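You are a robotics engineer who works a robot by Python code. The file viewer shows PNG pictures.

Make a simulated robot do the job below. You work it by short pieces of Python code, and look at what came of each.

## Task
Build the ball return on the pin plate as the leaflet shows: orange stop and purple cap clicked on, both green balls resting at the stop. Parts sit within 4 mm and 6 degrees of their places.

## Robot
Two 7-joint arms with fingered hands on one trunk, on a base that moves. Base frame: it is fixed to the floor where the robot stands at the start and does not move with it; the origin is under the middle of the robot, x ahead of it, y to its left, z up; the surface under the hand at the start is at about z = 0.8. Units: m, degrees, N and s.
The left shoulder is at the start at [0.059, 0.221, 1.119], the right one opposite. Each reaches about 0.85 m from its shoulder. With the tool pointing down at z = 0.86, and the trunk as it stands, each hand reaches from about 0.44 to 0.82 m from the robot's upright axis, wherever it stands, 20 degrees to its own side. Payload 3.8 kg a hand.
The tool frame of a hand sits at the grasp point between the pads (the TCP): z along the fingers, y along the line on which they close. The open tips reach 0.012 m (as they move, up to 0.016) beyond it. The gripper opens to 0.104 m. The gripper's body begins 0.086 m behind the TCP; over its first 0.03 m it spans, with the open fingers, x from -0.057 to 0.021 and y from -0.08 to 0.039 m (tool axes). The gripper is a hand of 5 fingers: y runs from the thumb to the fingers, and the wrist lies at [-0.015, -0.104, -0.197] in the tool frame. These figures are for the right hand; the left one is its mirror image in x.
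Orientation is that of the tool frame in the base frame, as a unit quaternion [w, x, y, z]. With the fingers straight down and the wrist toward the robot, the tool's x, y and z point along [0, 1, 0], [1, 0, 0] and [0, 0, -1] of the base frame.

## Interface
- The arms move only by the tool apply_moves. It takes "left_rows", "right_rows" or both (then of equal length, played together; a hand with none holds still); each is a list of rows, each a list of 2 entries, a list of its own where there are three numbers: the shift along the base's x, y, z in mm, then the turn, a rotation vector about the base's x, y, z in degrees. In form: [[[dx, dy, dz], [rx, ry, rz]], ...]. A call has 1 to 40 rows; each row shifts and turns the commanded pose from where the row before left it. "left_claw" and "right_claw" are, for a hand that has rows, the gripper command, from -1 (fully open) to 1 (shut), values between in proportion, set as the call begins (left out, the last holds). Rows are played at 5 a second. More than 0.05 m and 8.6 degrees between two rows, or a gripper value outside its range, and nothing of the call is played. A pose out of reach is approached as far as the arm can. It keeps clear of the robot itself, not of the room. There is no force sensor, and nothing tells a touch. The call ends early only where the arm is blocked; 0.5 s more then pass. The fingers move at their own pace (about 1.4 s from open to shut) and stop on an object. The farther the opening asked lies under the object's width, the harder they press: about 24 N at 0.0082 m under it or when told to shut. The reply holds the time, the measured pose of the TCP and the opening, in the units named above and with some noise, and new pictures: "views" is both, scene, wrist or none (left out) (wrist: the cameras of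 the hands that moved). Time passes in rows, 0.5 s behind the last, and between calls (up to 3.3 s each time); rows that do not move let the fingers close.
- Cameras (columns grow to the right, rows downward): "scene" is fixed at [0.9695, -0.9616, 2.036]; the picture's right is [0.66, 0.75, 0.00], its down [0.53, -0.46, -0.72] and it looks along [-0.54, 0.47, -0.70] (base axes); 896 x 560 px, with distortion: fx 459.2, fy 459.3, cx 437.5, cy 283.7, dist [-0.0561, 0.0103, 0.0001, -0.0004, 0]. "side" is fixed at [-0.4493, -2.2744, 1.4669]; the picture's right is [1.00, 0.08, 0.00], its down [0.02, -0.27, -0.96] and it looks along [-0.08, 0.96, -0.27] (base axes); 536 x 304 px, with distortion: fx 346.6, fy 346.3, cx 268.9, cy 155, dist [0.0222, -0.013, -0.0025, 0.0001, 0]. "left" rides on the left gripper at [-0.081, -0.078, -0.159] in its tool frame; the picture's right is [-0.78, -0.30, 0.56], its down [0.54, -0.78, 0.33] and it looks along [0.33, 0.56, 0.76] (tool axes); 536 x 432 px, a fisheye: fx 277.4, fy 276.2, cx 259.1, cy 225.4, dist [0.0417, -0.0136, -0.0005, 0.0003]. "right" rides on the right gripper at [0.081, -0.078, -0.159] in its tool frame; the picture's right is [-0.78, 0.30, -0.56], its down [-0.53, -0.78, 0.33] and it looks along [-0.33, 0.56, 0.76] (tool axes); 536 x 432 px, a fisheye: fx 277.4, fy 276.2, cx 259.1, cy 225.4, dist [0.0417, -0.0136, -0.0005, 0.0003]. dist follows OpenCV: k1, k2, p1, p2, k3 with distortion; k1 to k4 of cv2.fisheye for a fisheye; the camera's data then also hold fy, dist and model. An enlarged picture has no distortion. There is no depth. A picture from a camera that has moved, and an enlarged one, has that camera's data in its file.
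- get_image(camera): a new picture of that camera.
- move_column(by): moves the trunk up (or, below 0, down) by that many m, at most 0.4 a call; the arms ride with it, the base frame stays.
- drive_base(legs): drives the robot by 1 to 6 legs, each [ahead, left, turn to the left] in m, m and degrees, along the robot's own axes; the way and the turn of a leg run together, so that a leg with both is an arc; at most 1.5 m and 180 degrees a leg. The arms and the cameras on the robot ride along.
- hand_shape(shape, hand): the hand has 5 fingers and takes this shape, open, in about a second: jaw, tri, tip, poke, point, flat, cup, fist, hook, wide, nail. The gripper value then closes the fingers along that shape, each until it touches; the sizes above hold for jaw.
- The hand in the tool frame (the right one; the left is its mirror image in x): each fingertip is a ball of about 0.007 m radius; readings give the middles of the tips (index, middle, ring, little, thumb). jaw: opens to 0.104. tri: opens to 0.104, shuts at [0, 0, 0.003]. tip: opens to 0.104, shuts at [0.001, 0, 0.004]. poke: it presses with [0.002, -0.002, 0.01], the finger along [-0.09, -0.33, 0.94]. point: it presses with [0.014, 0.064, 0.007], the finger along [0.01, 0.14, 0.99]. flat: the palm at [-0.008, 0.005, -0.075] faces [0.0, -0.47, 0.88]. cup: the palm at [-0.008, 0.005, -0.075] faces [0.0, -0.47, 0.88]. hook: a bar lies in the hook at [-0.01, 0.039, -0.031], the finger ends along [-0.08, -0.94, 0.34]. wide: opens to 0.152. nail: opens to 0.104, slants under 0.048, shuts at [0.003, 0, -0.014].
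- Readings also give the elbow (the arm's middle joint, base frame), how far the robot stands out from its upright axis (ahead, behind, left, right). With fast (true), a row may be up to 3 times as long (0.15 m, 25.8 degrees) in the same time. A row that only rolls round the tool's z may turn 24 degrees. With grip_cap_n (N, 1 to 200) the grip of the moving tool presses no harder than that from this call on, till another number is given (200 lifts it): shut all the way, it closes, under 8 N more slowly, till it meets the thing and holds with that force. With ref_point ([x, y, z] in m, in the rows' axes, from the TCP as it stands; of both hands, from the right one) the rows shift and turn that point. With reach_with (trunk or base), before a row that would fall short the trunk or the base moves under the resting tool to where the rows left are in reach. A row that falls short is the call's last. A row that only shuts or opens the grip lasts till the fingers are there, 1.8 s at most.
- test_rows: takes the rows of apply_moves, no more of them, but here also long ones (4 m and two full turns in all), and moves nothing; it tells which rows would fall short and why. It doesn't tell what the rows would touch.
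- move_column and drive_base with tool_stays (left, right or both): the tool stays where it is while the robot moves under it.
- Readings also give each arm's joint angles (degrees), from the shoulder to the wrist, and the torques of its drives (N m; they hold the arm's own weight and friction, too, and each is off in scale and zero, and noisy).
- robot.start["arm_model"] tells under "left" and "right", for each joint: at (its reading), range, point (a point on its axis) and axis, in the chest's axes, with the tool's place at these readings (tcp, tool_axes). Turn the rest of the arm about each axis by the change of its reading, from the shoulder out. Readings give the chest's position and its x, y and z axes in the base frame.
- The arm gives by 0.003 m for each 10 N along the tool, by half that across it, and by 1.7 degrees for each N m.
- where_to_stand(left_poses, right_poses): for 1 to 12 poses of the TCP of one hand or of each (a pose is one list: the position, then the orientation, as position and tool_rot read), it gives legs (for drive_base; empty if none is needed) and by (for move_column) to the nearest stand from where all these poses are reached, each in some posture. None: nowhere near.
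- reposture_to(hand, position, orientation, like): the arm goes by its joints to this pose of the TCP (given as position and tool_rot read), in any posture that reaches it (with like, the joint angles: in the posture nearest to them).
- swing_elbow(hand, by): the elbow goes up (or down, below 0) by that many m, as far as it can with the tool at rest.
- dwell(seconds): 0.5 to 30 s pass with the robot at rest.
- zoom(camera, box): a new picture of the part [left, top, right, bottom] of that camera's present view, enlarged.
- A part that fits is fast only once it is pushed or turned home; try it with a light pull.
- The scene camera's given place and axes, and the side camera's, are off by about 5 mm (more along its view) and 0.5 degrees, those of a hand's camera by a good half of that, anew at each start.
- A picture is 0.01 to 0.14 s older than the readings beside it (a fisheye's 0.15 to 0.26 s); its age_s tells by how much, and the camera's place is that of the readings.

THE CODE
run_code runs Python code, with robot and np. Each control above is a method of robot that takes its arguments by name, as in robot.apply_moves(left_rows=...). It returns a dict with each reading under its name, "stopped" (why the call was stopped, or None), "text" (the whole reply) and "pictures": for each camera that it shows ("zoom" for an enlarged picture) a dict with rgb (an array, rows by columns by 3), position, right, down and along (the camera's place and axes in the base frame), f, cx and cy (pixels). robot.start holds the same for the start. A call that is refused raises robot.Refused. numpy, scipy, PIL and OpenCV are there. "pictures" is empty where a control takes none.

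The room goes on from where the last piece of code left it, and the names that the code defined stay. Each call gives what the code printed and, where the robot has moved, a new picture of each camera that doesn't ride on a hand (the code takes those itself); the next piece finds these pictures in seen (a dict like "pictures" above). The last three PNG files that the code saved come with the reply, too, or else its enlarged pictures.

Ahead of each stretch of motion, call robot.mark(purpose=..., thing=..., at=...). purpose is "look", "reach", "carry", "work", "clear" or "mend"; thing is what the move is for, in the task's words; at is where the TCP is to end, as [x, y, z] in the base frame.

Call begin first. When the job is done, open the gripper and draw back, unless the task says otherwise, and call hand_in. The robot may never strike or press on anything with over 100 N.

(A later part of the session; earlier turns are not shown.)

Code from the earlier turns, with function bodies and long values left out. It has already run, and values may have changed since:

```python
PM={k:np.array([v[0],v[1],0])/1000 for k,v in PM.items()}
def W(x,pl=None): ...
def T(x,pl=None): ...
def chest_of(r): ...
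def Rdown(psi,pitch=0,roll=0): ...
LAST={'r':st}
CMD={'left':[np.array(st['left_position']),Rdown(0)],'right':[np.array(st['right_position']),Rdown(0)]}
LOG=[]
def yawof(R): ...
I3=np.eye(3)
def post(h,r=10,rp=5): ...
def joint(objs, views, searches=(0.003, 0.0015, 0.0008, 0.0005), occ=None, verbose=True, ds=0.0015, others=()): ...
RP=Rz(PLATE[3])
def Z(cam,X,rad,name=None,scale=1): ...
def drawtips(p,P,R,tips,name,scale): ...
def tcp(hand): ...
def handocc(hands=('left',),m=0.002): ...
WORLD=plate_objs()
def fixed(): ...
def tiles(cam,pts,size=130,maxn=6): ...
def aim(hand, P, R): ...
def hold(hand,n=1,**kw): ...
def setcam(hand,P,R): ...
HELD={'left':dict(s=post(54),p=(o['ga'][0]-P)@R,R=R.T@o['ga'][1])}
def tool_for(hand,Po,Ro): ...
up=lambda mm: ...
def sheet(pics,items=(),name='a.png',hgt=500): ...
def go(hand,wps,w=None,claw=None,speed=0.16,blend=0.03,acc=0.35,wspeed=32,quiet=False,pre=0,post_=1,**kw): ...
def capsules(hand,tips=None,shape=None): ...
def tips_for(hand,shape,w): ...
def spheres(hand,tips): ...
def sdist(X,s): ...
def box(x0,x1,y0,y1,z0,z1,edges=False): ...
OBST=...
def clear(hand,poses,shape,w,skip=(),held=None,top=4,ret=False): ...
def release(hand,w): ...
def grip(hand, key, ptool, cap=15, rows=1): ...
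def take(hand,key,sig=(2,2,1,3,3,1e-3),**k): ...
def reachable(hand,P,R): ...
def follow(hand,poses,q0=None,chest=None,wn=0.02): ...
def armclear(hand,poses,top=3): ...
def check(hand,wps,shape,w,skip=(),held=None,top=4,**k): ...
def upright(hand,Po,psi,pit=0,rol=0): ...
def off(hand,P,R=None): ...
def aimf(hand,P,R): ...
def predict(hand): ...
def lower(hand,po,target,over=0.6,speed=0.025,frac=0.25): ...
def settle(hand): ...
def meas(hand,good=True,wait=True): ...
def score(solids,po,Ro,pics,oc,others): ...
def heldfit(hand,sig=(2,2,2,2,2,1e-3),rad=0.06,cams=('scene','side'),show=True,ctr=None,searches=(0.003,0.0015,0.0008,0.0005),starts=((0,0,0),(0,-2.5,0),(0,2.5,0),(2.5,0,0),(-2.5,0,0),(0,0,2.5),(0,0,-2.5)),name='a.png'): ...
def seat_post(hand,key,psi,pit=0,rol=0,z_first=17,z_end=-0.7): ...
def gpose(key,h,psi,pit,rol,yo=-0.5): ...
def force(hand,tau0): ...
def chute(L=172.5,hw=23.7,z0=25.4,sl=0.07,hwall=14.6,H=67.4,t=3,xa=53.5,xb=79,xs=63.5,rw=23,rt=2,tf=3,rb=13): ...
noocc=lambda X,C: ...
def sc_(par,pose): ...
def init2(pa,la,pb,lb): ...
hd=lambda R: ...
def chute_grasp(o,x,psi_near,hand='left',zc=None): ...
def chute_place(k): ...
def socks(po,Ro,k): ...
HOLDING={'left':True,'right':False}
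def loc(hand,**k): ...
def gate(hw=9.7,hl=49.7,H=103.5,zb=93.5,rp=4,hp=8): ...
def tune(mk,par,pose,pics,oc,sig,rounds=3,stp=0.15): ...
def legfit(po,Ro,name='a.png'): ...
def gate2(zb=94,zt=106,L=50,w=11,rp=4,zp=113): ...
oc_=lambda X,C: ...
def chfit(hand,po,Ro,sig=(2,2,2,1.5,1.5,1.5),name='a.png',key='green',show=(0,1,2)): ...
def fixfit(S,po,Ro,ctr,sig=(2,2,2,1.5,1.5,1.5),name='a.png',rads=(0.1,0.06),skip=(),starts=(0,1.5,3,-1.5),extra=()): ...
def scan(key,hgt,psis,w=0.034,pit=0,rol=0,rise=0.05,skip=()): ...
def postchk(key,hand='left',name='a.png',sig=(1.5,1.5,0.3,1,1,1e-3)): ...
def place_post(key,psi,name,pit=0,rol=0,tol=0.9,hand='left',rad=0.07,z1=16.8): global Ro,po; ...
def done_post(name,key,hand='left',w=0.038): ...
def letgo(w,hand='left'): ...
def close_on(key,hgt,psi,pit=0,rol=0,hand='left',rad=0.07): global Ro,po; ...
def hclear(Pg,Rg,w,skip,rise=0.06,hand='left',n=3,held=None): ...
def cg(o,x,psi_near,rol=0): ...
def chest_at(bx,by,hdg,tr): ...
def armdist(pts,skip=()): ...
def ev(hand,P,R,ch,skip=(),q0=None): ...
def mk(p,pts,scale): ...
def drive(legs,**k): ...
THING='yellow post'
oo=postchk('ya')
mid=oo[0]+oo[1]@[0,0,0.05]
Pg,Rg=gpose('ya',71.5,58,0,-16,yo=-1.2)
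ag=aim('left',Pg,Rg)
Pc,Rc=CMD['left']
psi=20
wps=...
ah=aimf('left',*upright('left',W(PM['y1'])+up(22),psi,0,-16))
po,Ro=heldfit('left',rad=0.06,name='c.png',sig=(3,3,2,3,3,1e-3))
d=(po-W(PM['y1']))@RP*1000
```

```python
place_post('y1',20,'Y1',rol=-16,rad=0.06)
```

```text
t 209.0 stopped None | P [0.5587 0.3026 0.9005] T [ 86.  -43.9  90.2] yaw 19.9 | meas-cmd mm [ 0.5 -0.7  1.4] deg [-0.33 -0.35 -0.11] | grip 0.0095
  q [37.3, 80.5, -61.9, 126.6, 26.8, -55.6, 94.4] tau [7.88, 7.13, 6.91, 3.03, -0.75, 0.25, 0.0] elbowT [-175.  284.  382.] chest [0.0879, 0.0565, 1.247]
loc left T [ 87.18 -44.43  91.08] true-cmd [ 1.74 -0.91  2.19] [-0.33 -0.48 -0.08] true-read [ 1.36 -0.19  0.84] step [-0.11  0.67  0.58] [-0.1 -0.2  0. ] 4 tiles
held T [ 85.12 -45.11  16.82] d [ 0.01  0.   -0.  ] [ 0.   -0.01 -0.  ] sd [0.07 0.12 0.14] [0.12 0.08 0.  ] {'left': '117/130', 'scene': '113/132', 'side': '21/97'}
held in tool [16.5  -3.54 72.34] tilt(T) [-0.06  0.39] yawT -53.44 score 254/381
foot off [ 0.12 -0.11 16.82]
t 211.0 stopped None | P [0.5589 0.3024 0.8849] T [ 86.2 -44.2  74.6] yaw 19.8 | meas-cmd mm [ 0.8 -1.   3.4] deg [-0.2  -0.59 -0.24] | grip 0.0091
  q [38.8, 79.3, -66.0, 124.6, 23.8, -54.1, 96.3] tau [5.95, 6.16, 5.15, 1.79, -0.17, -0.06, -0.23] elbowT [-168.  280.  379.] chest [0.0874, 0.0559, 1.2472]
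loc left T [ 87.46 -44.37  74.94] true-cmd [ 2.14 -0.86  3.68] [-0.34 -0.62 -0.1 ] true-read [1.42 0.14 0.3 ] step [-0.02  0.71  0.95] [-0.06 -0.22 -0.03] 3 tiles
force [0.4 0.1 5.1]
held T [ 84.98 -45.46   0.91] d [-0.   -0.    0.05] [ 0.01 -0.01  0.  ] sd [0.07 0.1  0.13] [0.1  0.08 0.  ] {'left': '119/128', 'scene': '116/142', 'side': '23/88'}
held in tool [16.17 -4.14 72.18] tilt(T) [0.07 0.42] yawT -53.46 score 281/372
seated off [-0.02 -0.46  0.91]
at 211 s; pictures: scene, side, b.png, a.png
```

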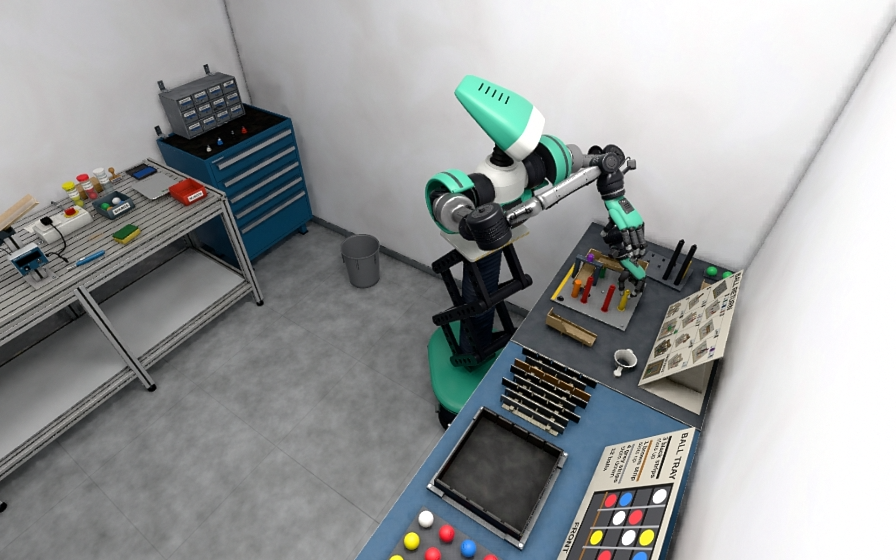

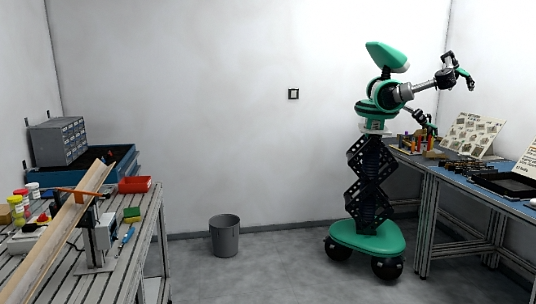

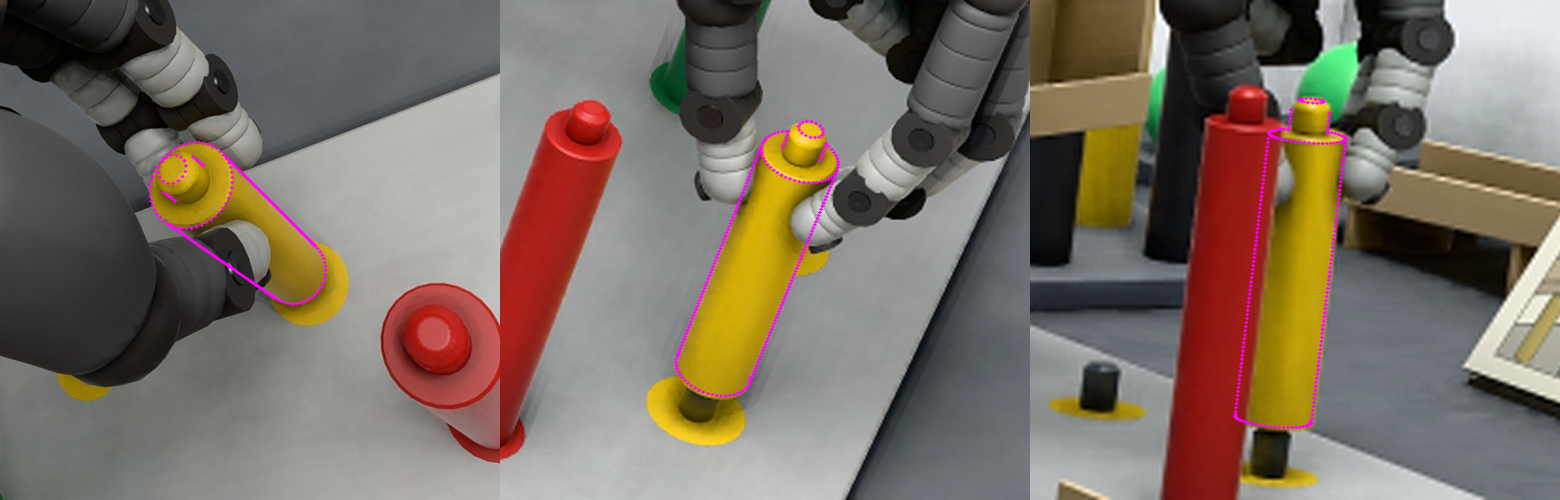

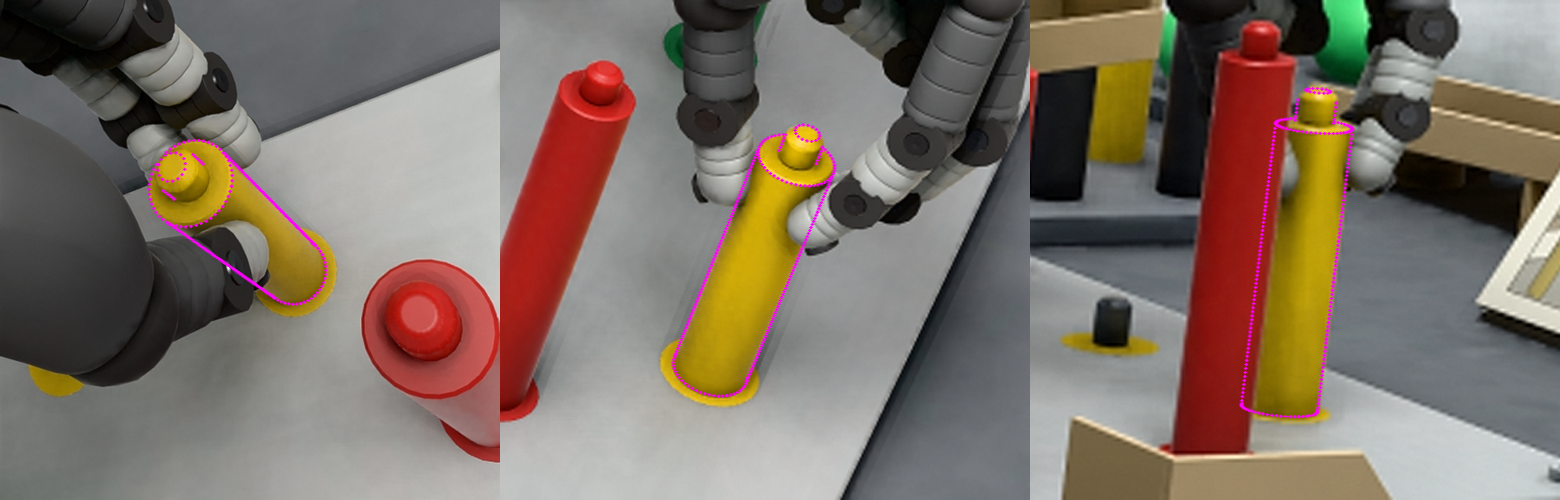

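```python
done_post('Y1','y1')
for rol in (0,-6,-12):
    print(rol,'yb',[(psi,hclear(*gpose('yb',72,psi,0,rol),0.036,('yb',),n=2)) for psi in (0,8,15)])
    for psi in (0,15,30): print('   y2',psi,hclear(W(PM['y2'])+up(75),Rdown(psi,0,rol),0.038,('pin_y2',)))
Pg,Rg=gpose('yb',72,10,0,-5,yo=-1.2); ag=aimf('left',Pg,Rg); Pc,Rc=CMD['left']
wps=[(Pc+up(70),Rc),(W([0.09,0.11,0.175]),Rdown(15,0,-10)),(W([0.11,0.275,0.155]),Rdown(12,0,-7)),(ag[0]+up(55)+RP@[-0.004,0.008,0],ag[1]),(ag[0]+up(1),ag[1])]
ok=check('left',wps,'tri',0.038,blend=0.035,top=8)
```

```text
0 yb [(0, [('kb', 20.1), ('ka', 24.1)]), (8, [('ka', 20.9), ('kb', 21.4)]), (15, [('ka', 18.0), ('kb', 21.4)])]
   y2 0 [('CG', -7.6), ('G1', 32.3), ('Y1', 46.2)]
   y2 15 [('CG', -7.1), ('G1', 37.9), ('Y1', 55.8)]
   y2 30 [('CG', 0.1), ('G1', 44.1), ('Y1', 55.2)]
-6 yb [(0, [('kb', 29.1), ('ka', 32.5)]), (8, [('ka', 28.9), ('kb', 31.5)]), (15, [('ka', 25.0), ('kb', 30.2)])]
   y2 0 [('CG', -8.6), ('G1', 31.5), ('Y1', 47.4)]
   y2 15 [('CG', -7.7), ('G1', 37.9), ('Y1', 56.9)]
   y2 30 [('CG', 0.6), ('G1', 44.3), ('Y1', 56.9)]
-12 yb [(0, [('kb', 29.5), ('ka', 37.9)]), (8, [('ka', 33.2), ('kb', 33.3)]), (15, [('ka', 29.5), ('kb', 36.4)])]
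   y2 0 [('CG', -9.0), ('G1', 29.9), ('Y1', 48.8)]
   y2 15 [('CG', -8.8), ('G1', 36.1), ('Y1', 57.8)]
   y2 30 [('CG', -1.4), ('G1', 40.6), ('Y1', 58.7)]
clear: hand-Y1 7.3 @0.00 [0, -26, 2]; hand-yb 7.5 @0.97 [-9, 26, 3]; hand-ka 18.4 @0.57 [9, 46, -33]; hand-R1 21.7 @0.05 [-5, -35, -16]; hand-CG 24.5 @0.28 [9, 26, 4]; hand-kb 30.3 @0.84 [-14, 34, -10]; hand-plate 58.4 @0.00 [9, 26, 4]; hand-GATE 59.5 @0.00 [15, -66, -146]
arm: [(42, 'wall'), (67, 'ka'), (82, 'CAP')] end q [ 48.  82. -68.  66. 105. -31.  -9.] elbowT [-169.  284.  395.] max err 0.0000 min margin 13
21 rows: every row is in reach
at 211 s; pictures: scene, side
```

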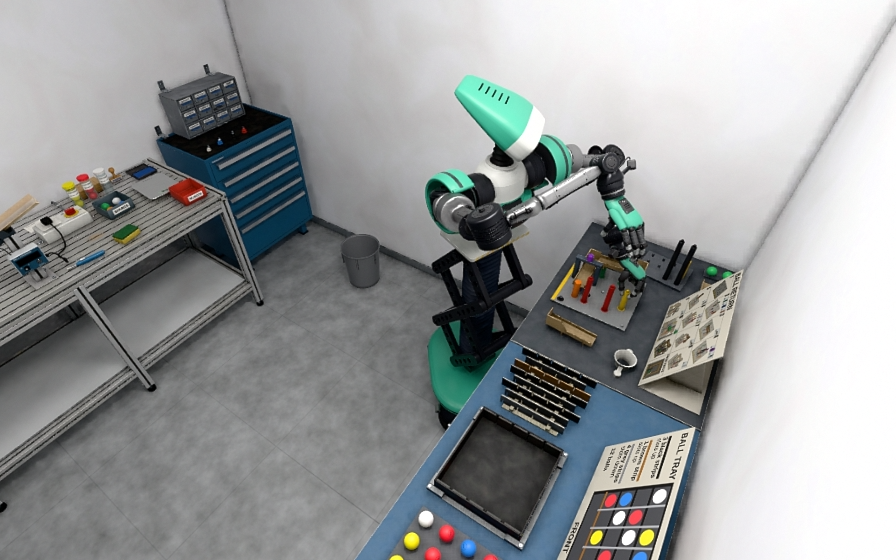

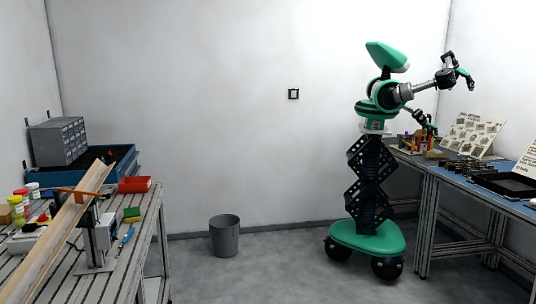

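```python
for rol in (0,-5,5):
  print(rol)
  for psi in (-75,-60,-45,-30,-15,35,45,55,65,80):
    P_,R_=W(PM['y2'])+up(77),Rdown(psi,0,rol)
    s_=clear('left',[(P_+up(60),R_),(P_,R_)],'tri',0.028,skip=('pin_y2',),ret=True); s2=clear('left',[(P_+up(60),R_),(P_,R_)],'tri',0.011,skip=('pin_y2',),ret=True)
    print('   y2',psi,[(k[1],round(float(v[0])*1000,1),(v[2]*1000).round().astype(int).tolist()) for k,v in s_[:2]],round(s2[0][1][0]*1000,1),ev('left',P_,R_,chest_of(LAST['r']),q0=LAST['r']['left_joint angles']))
```

```text
0
   y2 -75 [('CG', -9.5, [0, -28, -10]), ('Y1', 28.3, [9, 42, -33])] -7.1 ok q4 95 q6 -55 m46 (75, 'wall')
   y2 -60 [('CG', -8.8, [0, -29, -13]), ('Y1', 31.2, [-14, 29, -10])] -7.1 ok q4 101 q6 -41 m42 (65, 'wall')
   y2 -45 [('CG', -8.1, [0, -31, -16]), ('Y1', 30.1, [-14, 29, -10])] -6.0 ok q4 108 q6 -30 m35 (59, 'wall')
   y2 -30 [('CG', -8.1, [38, -4, -43]), ('G1', 30.8, [0, -24, -4])] -8.1 ok q4 114 q6 -25 m29 (56, 'wall')
   y2 -15 [('CG', -7.5, [40, 5, -41]), ('G1', 32.4, [5, -31, -16])] -7.5 ok q4 119 q6 -29 m24 (56, 'wall')
   y2 35 [('CG', -5.6, [14, 33, -9]), ('G1', 46.7, [0, -21, 2])] -4.0 ok q4 124 q6 -73 m19 (77, 'wall')
   y2 45 [('CG', -8.4, [14, 33, -9]), ('Y1', 46.7, [-5, -31, -16])] -9.0 ok q4 123 q6 -81 m20 (86, 'wall')
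   y2 55 [('CG', -10.0, [14, 42, -33]), ('Y1', 41.8, [-5, -31, -16])] -8.6 ok q4 120 q6 -89 m23 (98, 'wall')
   y2 65 [('CG', -9.3, [4, 42, -33]), ('Y1', 37.5, [-5, -31, -16])] -9.0 ok q4 118 q6 -96 m18 (104, 'R1')
   y2 80 [('CG', -8.3, [9, 26, -1]), ('Y1', 32.7, [-5, -31, -16])] -9.3 ok q4 113 q6 -104 m10 (98, 'R1')
-5
   y2 -75 [('CG', -9.5, [0, -28, -10]), ('Y1', 28.6, [9, 42, -33])] -7.1 ok q4 90 q6 -62 m46 (66, 'ka')
   y2 -60 [('CG', -8.9, [0, -28, -10]), ('Y1', 31.4, [-14, 29, -10])] -7.4 ok q4 97 q6 -48 m45 (70, 'wall')
   y2 -45 [('CG', -8.2, [0, -31, -16]), ('Y1', 30.8, [-14, 29, -10])] -6.7 ok q4 104 q6 -35 m39 (62, 'wall')
   y2 -30 [('CG', -7.9, [5, -31, -16]), ('G1', 30.8, [0, -24, -4])] -7.9 ok q4 110 q6 -25 m33 (57, 'wall')
   y2 -15 [('CG', -8.9, [39, 2, -42]), ('G1', 31.6, [5, -31, -16])] -8.9 ok q4 116 q6 -25 m27 (55, 'wall')
   y2 35 [('CG', -6.2, [14, 33, -9]), ('G1', 46.9, [0, -21, 2])] -6.2 ok q4 125 q6 -66 m18 (69, 'wall')
   y2 45 [('CG', -7.9, [11, 33, -9]), ('G1', 43.1, [51, 16, -38])] -8.7 ok q4 124 q6 -75 m19 (77, 'wall')
   y2 55 [('CG', -10.6, [9, 41, -37]), ('G1', 39.6, [51, 16, -38])] -8.4 ok q4 123 q6 -84 m20 (87, 'wall')
   y2 65 [('CG', -8.8, [4, 33, -9]), ('G1', 38.1, [51, 16, -38])] -9.1 ok q4 121 q6 -92 m22 (99, 'wall')
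   y2 80 [('CG', -9.0, [-10, 35, -35]), ('Y1', 33.6, [-5, -31, -16])] -9.0 ok q4 116 q6 -102 m12 (99, 'R1')
5
   y2 -75 [('CG', -9.5, [0, -28, -10]), ('Y1', 28.1, [9, 42, -33])] -7.1 ok q4 99 q6 -48 m44 (69, 'wall')
   y2 -60 [('CG', -9.1, [0, -29, -13]), ('Y1', 31.0, [-14, 29, -10])] -6.7 ok q4 106 q6 -35 m37 (61, 'wall')
   y2 -45 [('CG', -8.0, [0, -31, -16]), ('Y1', 29.6, [-14, 29, -10])] -5.2 ok q4 112 q6 -26 m31 (57, 'wall')
   y2 -30 [('CG', -6.8, [41, -4, -43]), ('G1', 30.9, [0, -24, -4])] -6.8 ok q4 117 q6 -26 m26 (56, 'wall')
   y2 -15 [('CG', -7.7, [40, 5, -41]), ('G1', 32.7, [0, -21, 2])] -7.7 ok q4 121 q6 -34 m22 (57, 'wall')
   y2 35 [('CG', -5.0, [14, 33, -9]), ('G1', 46.5, [0, -21, 2])] -2.3 ok q4 123 q6 -79 m20 (86, 'wall')
   y2 45 [('CG', -9.1, [14, 33, -9]), ('Y1', 45.3, [-5, -31, -16])] -6.4 ok q4 121 q6 -87 m22 (97, 'wall')
   y2 55 [('CG', -8.7, [9, 33, -9]), ('Y1', 40.4, [-5, -31, -16])] -7.3 ok q4 118 q6 -94 m20 (105, 'R1')
   y2 65 [('CG', -10.1, [9, 42, -33]), ('Y1', 36.2, [-5, -31, -16])] -8.5 ok q4 115 q6 -99 m15 (100, 'R1')
   y2 80 [('CG', -8.3, [9, 26, -1]), ('Y1', 31.8, [-5, -31, -16])] -8.9 ok q4 109 q6 -105 m9 (98, 'R1')
at 211 s; pictures: none, as the robot has not moved
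```

```python
for l in LOG:
    R_=l[2]; 
    if abs(R_[2,2])<0.985: print((T(l[1])*1000).round(),round(yawof(R_)),'y.z %.2f x.z %.2f'%(R_[2,1],R_[2,0]))
WORLD['tmp']=dict(s=post(83.5),p=W(PM['y2'])+up(0.9),R=I3)
for pit,rol in ((-10,0),(-15,0),(-20,0),(-15,5),(-10,8)):
  print(pit,rol,'yb',[(psi,hclear(*gpose('yb',72,psi,pit,rol),0.036,('yb',),n=1)) for psi in (-10,0,8,15)])
  for psi in (5,15,22):
    P_,R_=gpose('tmp',72,psi,pit,rol,yo=-2.5)
    s_=clear('left',[(P_+up(60),R_),(P_,R_)],'tri',0.034,skip=('pin_y2','tmp'),ret=True); s2=clear('left',[(P_+up(60),R_),(P_,R_)],'tri',0.011,skip=('pin_y2','tmp'),ret=True)
    print('   y2',psi,[(k[1],round(float(v[0])*1000,1),(v[2]*1000).round().astype(int).tolist()) for k,v in s_[:2]],round(s2[0][1][0]*1000,1),ev('left',P_,R_,chest_of(LAST['r']),q0=LAST['r']['left_joint angles']),ev('left',P_+up(140),R_,chest_of(LAST['r']),q0=LAST['r']['left_joint angles']))
WORLD.pop('tmp');
```

```text
[115. 221.  51.] -33 y.z -0.00 x.z 0.53
[131. 233.  17.] -33 y.z -0.00 x.z 0.53
[131. 233.  17.] -33 y.z -0.00 x.z 0.53
[-85.  45.  35.] -33 y.z 0.01 x.z 0.54
[-85.  46.  15.] -33 y.z 0.00 x.z 0.45
[-85.  46.  15.] -33 y.z 0.00 x.z 0.45
[191. 266.  90.] 58 y.z 0.00 x.z -0.27
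[191. 267.  74.] 58 y.z -0.00 x.z -0.27
[191. 267.  74.] 58 y.z -0.00 x.z -0.27
[ 85. -43.  96.] 20 y.z -0.00 x.z -0.26
[ 86. -43.  89.] 20 y.z 0.01 x.z -0.22
[ 86. -43.  71.] 20 y.z 0.01 x.z -0.22
-10 0 yb [(-10, [('kb', 18.3)]), (0, [('kb', 18.9)]), (8, [('ka', 17.0)]), (15, [('ka', 12.1)])]
   y2 5 [('CG', -7.4, [46, 16, -38]), ('G1', 32.6, [5, -33, -16])] -7.4 ok q4 126 q6 -42 m17 (56, 'wall') ok q4 137 q6 -46 m6 (45, 'wall')
   y2 15 [('CG', -0.3, [29, 18, -46]), ('G1', 37.3, [5, -33, -16])] -0.3 ok q4 128 q6 -54 m15 (61, 'wall') ok q4 139 q6 -59 m4 (47, 'wall')
   y2 22 [('CG', 2.9, [29, 19, -49]), ('G1', 40.5, [0, -24, 2])] 1.4 ok q4 128 q6 -62 m15 (65, 'wall') ok q4 139 q6 -68 m4 (50, 'wall')
-15 0 yb [(-10, [('kb', 17.9)]), (0, [('kb', 20.1)]), (8, [('ka', 17.0)]), (15, [('ka', 10.9)])]
   y2 5 [('CG', -3.7, [46, 16, -38]), ('G1', 30.7, [5, -33, -16])] -3.7 ok q4 127 q6 -43 m16 (55, 'wall') ok q4 140 q6 -43 m3 (45, 'wall')
   y2 15 [('CG', 4.2, [29, 19, -49]), ('G1', 35.8, [5, -33, -16])] 4.2 ok q4 129 q6 -55 m14 (55, 'CAP') ok q4 141 q6 -57 m2 (46, 'wall')
   y2 22 [('CG', 2.3, [14, 36, -9]), ('G1', 39.6, [5, -33, -16])] 1.6 ok q4 129 q6 -64 m14 (53, 'CAP') ok q4 142 q6 -68 m1 (49, 'wall')
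-20 0 yb [(-10, [('kb', 16.8)]), (0, [('kb', 20.9)]), (8, [('ka', 18.0)]), (15, [('ka', 11.1)])]
   y2 5 [('CG', 0.2, [46, 16, -38]), ('G1', 29.0, [5, -33, -16])] 0.2 ok q4 128 q6 -45 m15 (50, 'CAP') ok q4 142 q6 -42 m1 (45, 'wall')
   y2 15 [('CG', 5.1, [14, 36, -9]), ('G1', 34.4, [5, -33, -16])] 4.2 ok q4 129 q6 -58 m14 (41, 'CAP') ERR11 q4 143 q6 -57 m1 (46, 'wall')
   y2 22 [('CG', 1.3, [14, 36, -9]), ('CAP', 33.3, [15, -66, -146])] 1.8 ok q4 129 q6 -67 m14 (39, 'CAP') ERR13 q4 143 q6 -68 m1 (49, 'wall')
-15 5 yb [(-10, [('kb', 12.2)]), (0, [('kb', 12.5)]), (8, [('ka', 9.9)]), (15, [('ka', 3.9)])]
   y2 5 [('CG', -2.9, [46, 16, -38]), ('G1', 31.7, [5, -33, -16])] -2.9 ok q4 128 q6 -48 m15 (58, 'wall') ok q4 141 q6 -50 m2 (45, 'wall')
   y2 15 [('CG', 4.2, [46, 16, -38]), ('G1', 36.8, [5, -33, -16])] 4.2 ok q4 129 q6 -61 m14 (54, 'CAP') ok q4 141 q6 -64 m2 (49, 'wall')
   y2 22 [('CG', 3.7, [14, 36, -9]), ('G1', 39.6, [0, -24, 2])] 3.2 ok q4 129 q6 -69 m14 (54, 'CAP') ok q4 141 q6 -75 m2 (54, 'wall')
-10 8 yb [(-10, [('kb', 6.4)]), (0, [('kb', 6.3)]), (8, [('ka', 5.3)]), (15, [('ka', 0.9)])]
   y2 5 [('CG', -6.2, [46, 16, -38]), ('G1', 34.4, [5, -33, -16])] -6.2 ok q4 128 q6 -52 m15 (61, 'wall') ok q4 139 q6 -57 m4 (47, 'wall')
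   y2 15 [('CG', 0.4, [46, 16, -38]), ('G1', 37.8, [0, -24, 2])] 0.4 ok q4 128 q6 -64 m15 (68, 'CAP') ok q4 139 q6 -70 m4 (53, 'wall')
   y2 22 [('CG', 2.8, [29, 18, -46]), ('G1', 40.1, [0, -24, 2])] 2.8 ok q4 127 q6 -72 m16 (69, 'CAP') ok q4 138 q6 -80 m5 (59, 'wall')
at 211 s; pictures: none, as the robot has not moved
```

```python
WORLD['tmp']=dict(s=post(83.5),p=W(PM['y2'])+up(0.9),R=I3)
keep=('CG','CAP','GATE','G1','Y1'); skipall=tuple(k for k in list(WORLD)+list(OBST) if k not in keep)
out=[]
for pit in (-15,-20,-25,-30):
  for rol in (-10,0,6,12):
    for psi in (0,5,10,15,20):
        P_,R_=gpose('tmp',73,psi,pit,rol,yo=-2.5)
        c1=min(clear('left',[(P_+up(30),R_),(P_,R_)],'tri',w_,skip=skipall,ret=True)[0][1][0] for w_ in (0.011,0.032))
        out.append((round(c1*1000,1),pit,rol,psi))
WORLD.pop('tmp')
for x in sorted(out,reverse=True)[:14]: print(x,[(psi,hclear(*gpose('yb',73,psi,x[1],x[2]),0.036,('yb',),n=1)) for psi in (-5,5)])
```

```text
(np.float64(9.0), -25, 12, 15) [(-5, [('kb', 7.2)]), (5, [('ka', 4.6)])]
(np.float64(9.0), -25, 12, 10) [(-5, [('kb', 7.2)]), (5, [('ka', 4.6)])]
(np.float64(8.2), -20, 12, 15) [(-5, [('kb', 5.0)]), (5, [('kb', 3.2)])]
(np.float64(8.2), -25, 6, 10) [(-5, [('kb', 13.0)]), (5, [('kb', 13.5)])]
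(np.float64(8.2), -30, 6, 10) [(-5, [('kb', 12.1)]), (5, [('ka', 13.5)])]
(np.float64(7.4), -25, 12, 20) [(-5, [('kb', 7.2)]), (5, [('ka', 4.6)])]
(np.float64(7.4), -30, 12, 10) [(-5, [('kb', 7.0)]), (5, [('ka', 4.7)])]
(np.float64(6.8), -20, 12, 20) [(-5, [('kb', 5.0)]), (5, [('kb', 3.2)])]
(np.float64(6.7), -30, 6, 15) [(-5, [('kb', 12.1)]), (5, [('ka', 13.5)])]
(np.float64(6.5), -25, 6, 15) [(-5, [('kb', 13.0)]), (5, [('kb', 13.5)])]
(np.float64(6.4), -15, 12, 20) [(-5, [('kb', 2.3)]), (5, [('kb', 1.2)])]
(np.float64(6.4), -20, 6, 15) [(-5, [('kb', 12.7)]), (5, [('kb', 12.0)])]
(np.float64(6.1), -30, 12, 5) [(-5, [('kb', 7.0)]), (5, [('ka', 4.7)])]
(np.float64(5.9), -25, 12, 5) [(-5, [('kb', 7.2)]), (5, [('ka', 4.6)])]
at 211 s; pictures: none, as the robot has not moved
```

```python
WORLD['tmp']=dict(s=post(83.5),p=W(PM['y2'])+up(0.9),R=I3)
for psi in (13,15,17,19,21):
    P_,R_=gpose('tmp',73,psi,-16,6,yo=-2.5); print(psi,[(round(s_[0][1][0]*1000,1),(s_[0][1][2]*1000).round().tolist()) for s_ in (clear('left',[(P_+up(30),R_),(P_,R_)],'tri',w_,skip=skipall,ret=True) for w_ in (0.011,0.032))])
WORLD.pop('tmp')
Pg,Rg=gpose('yb',73,3,-16,6,yo=-1.2); ag=aimf('left',Pg,Rg); Pc,Rc=CMD['left']
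wps=[(Pc+up(70),Rc),(W([0.09,0.11,0.175]),Rdown(15,-4,-10)),(W([0.11,0.28,0.16]),Rdown(8,-12,-2)),(ag[0]+up(55)+RP@[-0.004,0.008,0],ag[1]),(ag[0]+up(14),ag[1])]
ok=check('left',wps,'tri',0.038,blend=0.035,top=8)
```

```text
13 [(np.float64(3.6), [46.0, 16.0, -38.0]), (np.float64(3.6), [46.0, 16.0, -38.0])]
15 [(np.float64(5.0), [46.0, 16.0, -38.0]), (np.float64(5.0), [46.0, 16.0, -38.0])]
17 [(np.float64(5.5), [14.0, 24.0, -9.0]), (np.float64(6.0), [29.0, 18.0, -46.0])]
19 [(np.float64(4.7), [14.0, 24.0, -9.0]), (np.float64(5.0), [14.0, 35.0, -9.0])]
21 [(np.float64(4.0), [14.0, 24.0, -9.0]), (np.float64(4.0), [14.0, 35.0, -9.0])]
clear: hand-Y1 7.3 @0.00 [0, -26, 2]; hand-yb 8.4 @1.00 [0, -26, 2]; hand-kb 13.6 @1.00 [-9, 20, -86]; hand-ka 16.1 @1.00 [-8, -27, -88]; hand-R1 21.7 @0.04 [-5, -35, -16]; hand-CG 25.3 @0.28 [9, 26, 4]; hand-plate 58.4 @0.00 [9, 26, 4]; hand-GATE 59.5 @0.00 [15, -66, -146]
arm: [(46, 'wall'), (79, 'ka'), (82, 'CAP')] end q [-27.  96.  -9.  80.  38.   1.  58.] elbowT [-183.  295.  443.] max err 0.0000 min margin 12
20 rows: every row is in reach
at 211 s; pictures: scene, side
```

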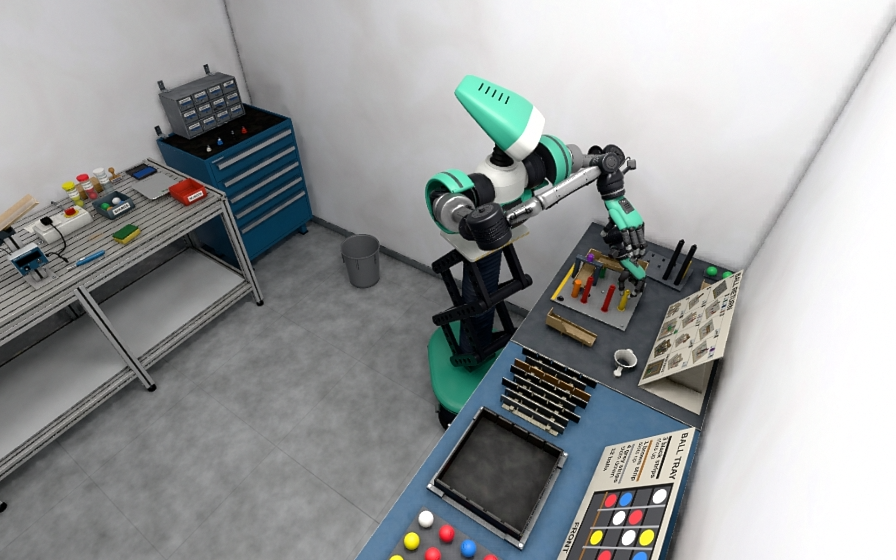

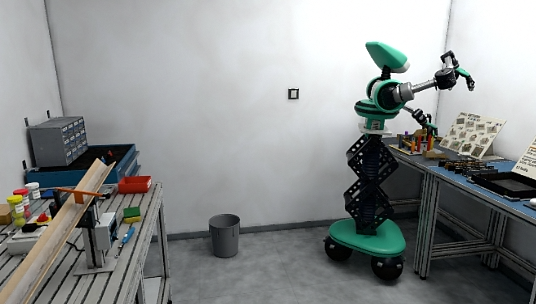

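```python
Pg,Rg=gpose('yb',73,5,-16,6,yo=-1.2); ag=aimf('left',Pg,Rg)
wps=[(Pc+up(70),Rc),(W([0.09,0.11,0.175]),Rdown(17,-4,-10)),(W([0.115,0.28,0.16]),Rdown(12,-12,-2)),(ag[0]+up(55)+RP@[-0.004,0.008,0],ag[1]),(ag[0]+up(16),ag[1])]
ok=check('left',wps,'tri',0.038,blend=0.035,top=5)
if ok:
    letgo(0.038); robot.mark(purpose='reach',thing=THING,at=ag[0].tolist())
    r=go('left',wps,blend=0.035,speed=0.16,post_=0); P,R=meas('left'); oo=postchk('yb')
```

```text
clear: hand-Y1 7.3 @0.00 [0, -26, 2]; hand-yb 8.2 @1.00 [0, -26, 2]; hand-kb 13.2 @1.00 [-9, 20, -86]; hand-ka 14.1 @1.00 [-8, -27, -88]; hand-R1 21.7 @0.04 [-5, -35, -16]
arm: [(46, 'wall'), (77, 'ka'), (82, 'CAP')] end q [-19.  94. -15.  82.  46.  -3.  49.] elbowT [-189.  298.  438.] max err 0.0000 min margin 12
20 rows: every row is in reach
t 217.7 stopped None | P [0.6229 0.635  0.9023] T [235.2 260.   92. ] yaw 3.0 | meas-cmd mm [ 0.6 -1.   1.6] deg [-0.52 -0.1  -0.37] | grip 0.0361
  q [-18.5, 95.2, -16.1, 81.6, 42.7, -1.5, 53.6] tau [7.59, 12.67, 6.96, -1.0, -0.05, 0.44, -0.04] elbowT [-186.  299.  440.] chest [0.0873, 0.0577, 1.2474]
loc left T [236.   260.58  90.83] true-cmd [ 1.24 -0.19  0.36] [-0.46 -0.33 -0.31] true-read [ 0.61  1.18 -1.1 ] step [-1.21  2.54 -1.99] [-0.36 -0.12 -0.38] 4 tiles
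yb T [236.05 258.49   0.28] d [-0.05 -0.14  0.28] [-0.2   0.07 -0.  ] sd [0.08 0.09 0.13] [0.1  0.09 0.  ] {'left': '160/172', 'scene': '64/74', 'side': '12/77'}
post axis at tips in tool [-2.02 -0.2   2.73] height 87.7
at 218 s; pictures: scene, side, a.png
```

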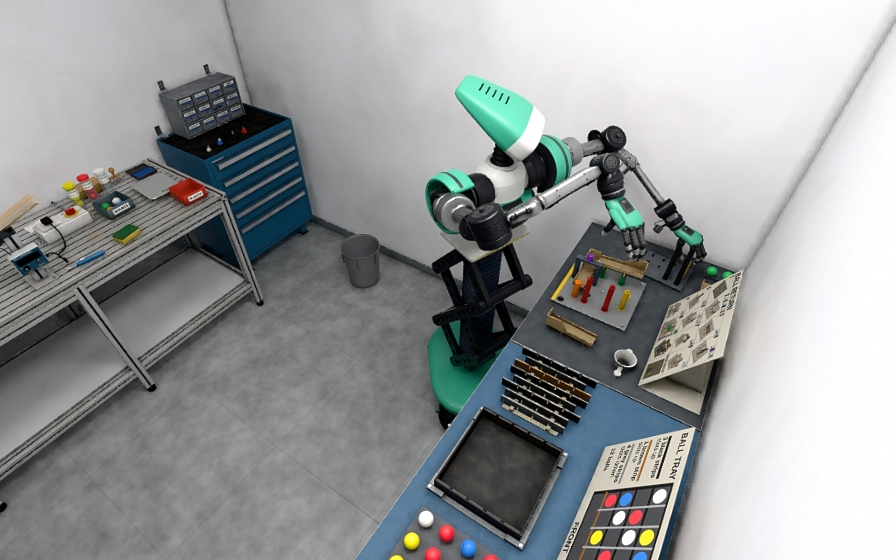

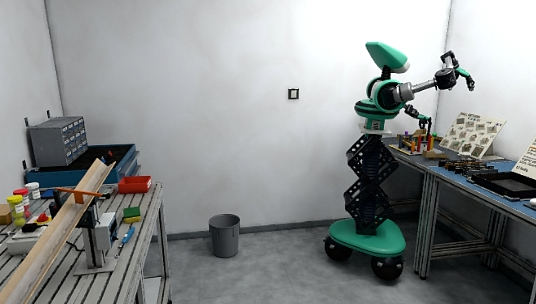

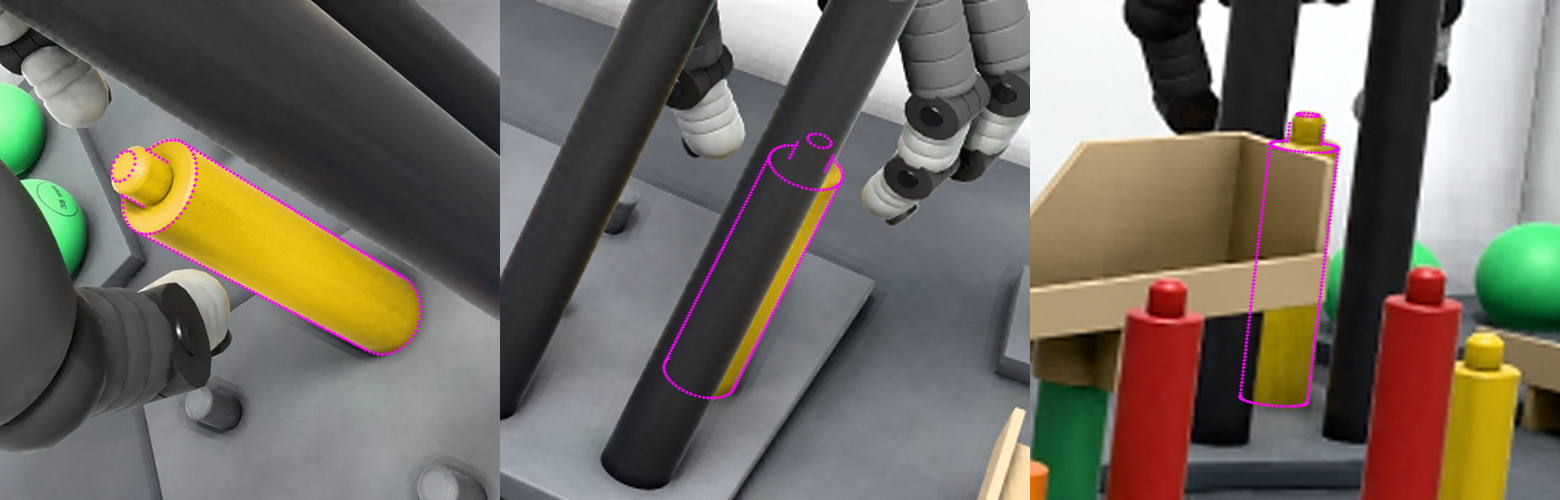

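```python
oD=WORLD['cD']; c=oD['p']+oD['R']@[0.085,0,0.025]
pD=[Z('left',c,0.11),Z('side',c,0.1),Z('scene',c,0.1)]
others=[(x['s'],x['p'],x['R']) for k,x in list(WORLD.items())+[('l',OBST['leaflet'])] if not x.get('flat') and k!='cD']
od=joint({'c':dict(s=oD['s'],p=oD['p'],R=oD['R'],sig=(2,2,0.3,0.05,0.05,1))},{p['cam']:dict(pics=[p]) for p in pD},occ=handocc(('left','right')),searches=(0.003,0.0015,0.0008,0.0005),others=others)['c']
sheet(pD,[(oD['s'],*od)],'b.png')
mid=oo[0]+oo[1]@[0,0,0.05]; WORLD['yb']['p']=np.r_[mid[:2],WORLD['yb']['p'][2]]
Pg,Rg=gpose('yb',72.5,5,-16,6,yo=-1.2); ag=aim('left',Pg,Rg); Pc,Rc=CMD['left']
r=go('left',[(np.r_[ag[0][:2],Pc[2]-0.005],ag[1]),ag],speed=0.04,blend=0.003,post_=0)
r=hold('left',1,claw=1,grip_cap_n=15); robot.dwell(seconds=1.0)
po,Ro=take('left','yb',rad=0.06,sig=(2,2,1,4,4,1e-3)); HOLDING['left']=True; print(LAST['r']['left_fingertips'])
```

```text
c T [340.28 100.61  -9.89] d [-0.07 -0.08  0.07] [ 0.02 -0.02  0.02] sd [0.18 0.07 0.11] [0.04 0.05 0.07] {'left': '505/610', 'side': '130/349', 'scene': '122/155'}
t 219.2 stopped None | P [0.6229 0.634  0.8872] T [234.9 259.   76.9] yaw 3.3 | meas-cmd mm [-0.4  0.2  1.6] deg [-0.14 -0.22 -0.16] | grip 0.0361
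  q [-33.9, 92.7, 0.4, 81.3, 29.7, -3.5, 63.9] tau [6.92, 10.53, 7.19, -1.18, 0.0, 0.3, -0.03] elbowT [-188.  301.  427.] chest [0.0885, 0.0565, 1.2439]
t 220.5 stopped None | P [0.6228 0.634  0.8868] T [234.8 259.   76.5] yaw 3.2 | meas-cmd mm [-0.5  0.2  1.2] deg [-0.12 -0.21 -0.32] | grip 0.0131
  q [-33.7, 92.7, 0.2, 81.3, 29.9, -3.5, 63.7] tau [7.25, 11.25, 7.27, -1.01, -0.03, 0.41, -0.03] elbowT [-188.  301.  427.] chest [0.0886, 0.0566, 1.2438]
loc left T [236.25 257.77  76.08] true-cmd [ 1.2  -0.71  0.75] [-0.11 -0.29 -0.19] true-read [ 1.69 -0.86 -0.46] step [ 0.05 -0.34 -0.56] [0.31 0.02 0.09] 3 tiles
held T [236.87 258.42   0.63] d [-0.01  0.    0.04] [-0.    0.01  0.  ] sd [0.09 0.13 0.16] [0.15 0.13 0.  ] {'left': '92/97', 'scene': '39/44', 'side': '26/81'}
held in tool [ -7.61 -20.2   72.29] tilt(T) [ 0.43 -0.15] yawT -15.22 score 168/225
[[-0.009, 0.0114, 0.0044], [0.0093, 0.0139, 0.0044], [0.0251, -0.0072, -0.0544], [0.0362, -0.009, -0.0608], [0.0001, -0.0173, 0.0026]]
at 221 s; pictures: scene, side, b.png, a.png
```

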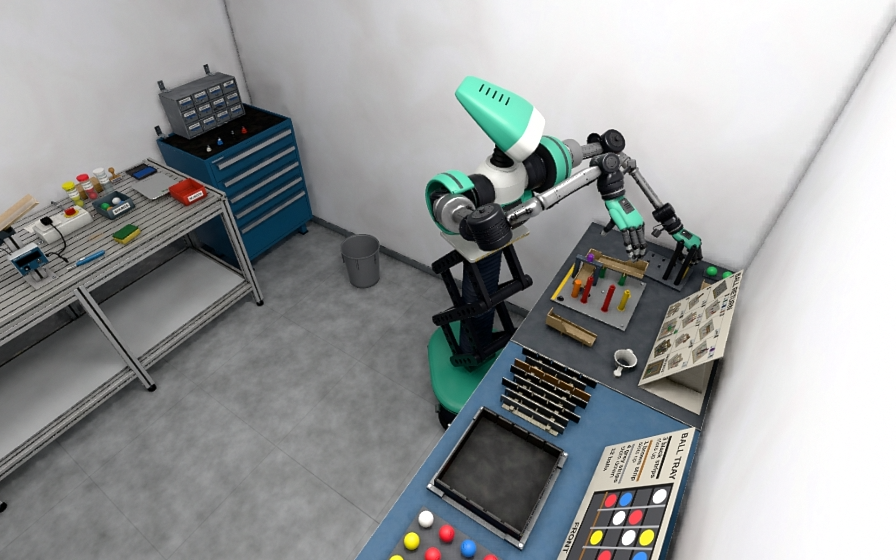

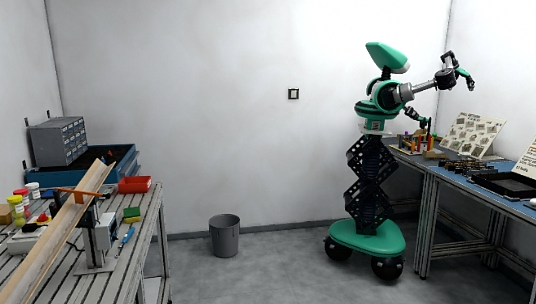

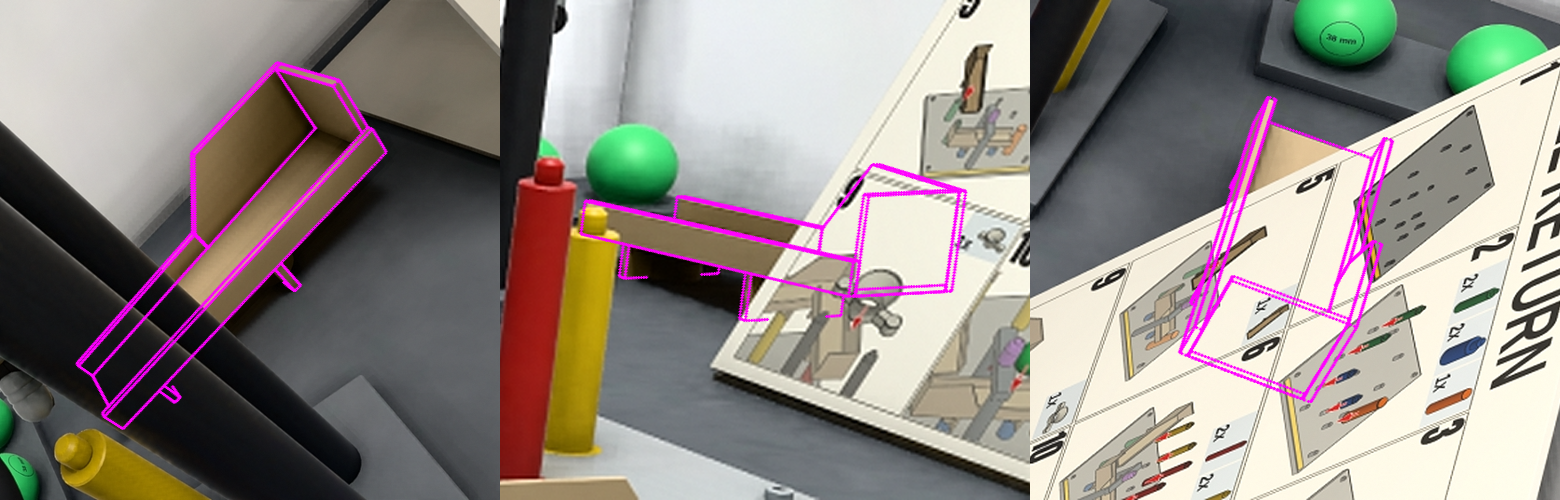

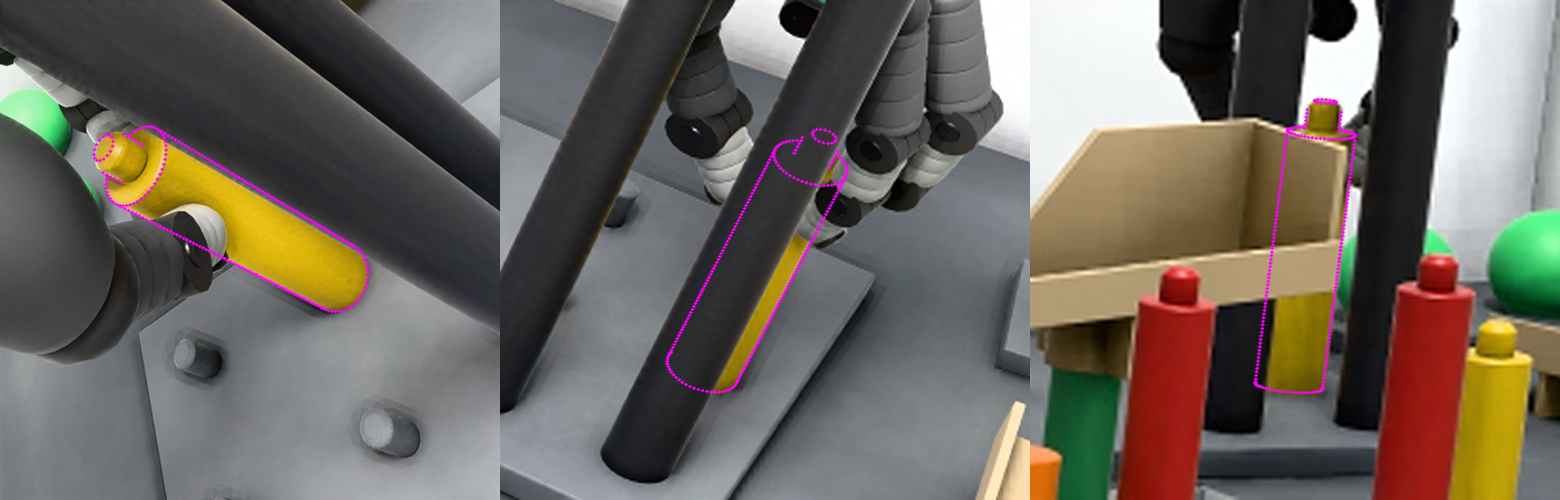

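```python
WORLD['cD'].update(p=od[0].copy(),R=od[1].copy())
Pc,Rc=CMD['left']
ah=aimf('left',*upright('left',W(PM['y2'])+up(24)+RP@[0,-0.003,0],16.5,-16,6))
wps=[(Pc+up(50),Rc),(W([0.118,0.275,0.19]),Rdown(10,-16,6)),(W([0.105,0.15,0.222]),Rdown(14,-16,6)),(W([0.10,0.035,0.222]),Rdown(16,-16,6)),(ah[0]+up(60)+RP@[0,-0.006,0],ah[1]),ah]
ok=check('left',wps,'tri',0.013,held=HELD['left'],blend=0.035,top=8)
```

```text
clear: part-rack -0.2 @0.00 [-9, -11, 75]; part-pin_y2 7.3 @1.00 [-1, -13, 75]; part-table 9.8 @0.00 [-9, -11, 75]; hand-kb 10.2 @0.00 [-9, 20, -86]; hand-CG 10.8 @1.00 [14, 25, -9]; hand-ka 11.0 @0.00 [-8, -27, -88]; part-CG 16.8 @0.76 [2, -20, 74]; part-plate 21.3 @1.00 [-15, -14, 73]
arm: [(50, 'wall'), (68, 'ka'), (70, 'CAP')] end q [ 23.  87. -57. 134.   3. -67.  95.] elbowT [-191.  298.  400.] max err 0.0000 min margin 4
20 rows: every row is in reach
at 221 s; pictures: scene, side
```

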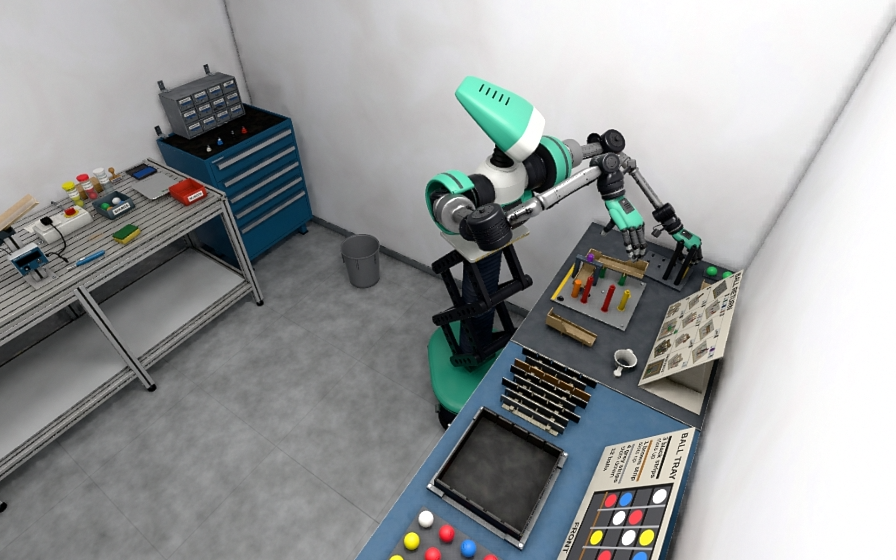

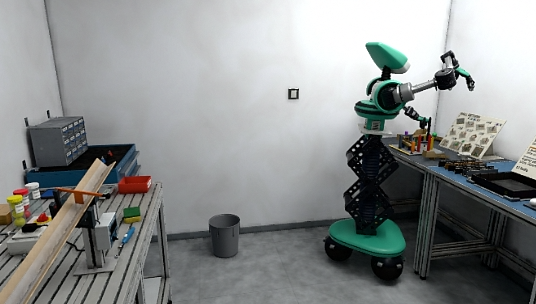

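```python
robot.mark(purpose='carry',thing=THING,at=(ah[0]-up(24)).tolist())
r=go('left',wps,blend=0.035,speed=0.15,post_=0)
P,R=meas('left')
po,Ro=heldfit('left',rad=0.06,name='c.png',sig=(4,4,2,4,4,1e-3)); d=(po-W(PM['y2']))@RP*1000; print('foot off',d.round(2)); print(LAST['r']['left_fingertips'])
```

```text
t 226.3 stopped None | P [0.5343 0.3764 0.9072] T [81.8 33.7 96.9] yaw 14.3 | meas-cmd mm [-0.7  1.   0.2] deg [-0.35 -0.28 -0.46] | grip 0.0112
  q [23.2, 87.6, -56.8, 133.7, 2.0, -66.2, 95.5] tau [6.95, 8.54, 6.82, 2.88, -0.79, -0.21, -0.07] elbowT [-196.  299.  406.] chest [0.0886, 0.057, 1.2447]
loc left T [83.14 31.98 97.76] true-cmd [ 1.02 -0.35  0.97] [-0.34 -0.44 -0.3 ] true-read [ 1.6  -1.32  0.52] step [-0.21 -0.57 -0.84] [-0.16 -0.24 -0.3 ] 6 tiles
held T [91.09 32.05 23.29] d [-0.01  0.01  0.  ] [ 0.01  0.   -0.  ] sd [0.07 0.14 0.14] [0.15 0.08 0.  ] {'left': '117/141', 'scene': '106/123', 'side': '32/140'}
held in tool [ -7.94 -13.57  73.22] tilt(T) [-5.31  0.33] yawT -4.15 score 280/415
foot off [ 6.09 -2.95 23.29]
[[-0.0096, 0.0113, 0.0025], [0.0097, 0.013, 0.0037], [0.0255, -0.0037, -0.0654], [0.0369, -0.0059, -0.0713], [-0.0011, -0.0138, 0.0031]]
at 227 s; pictures: scene, side, c.png
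```

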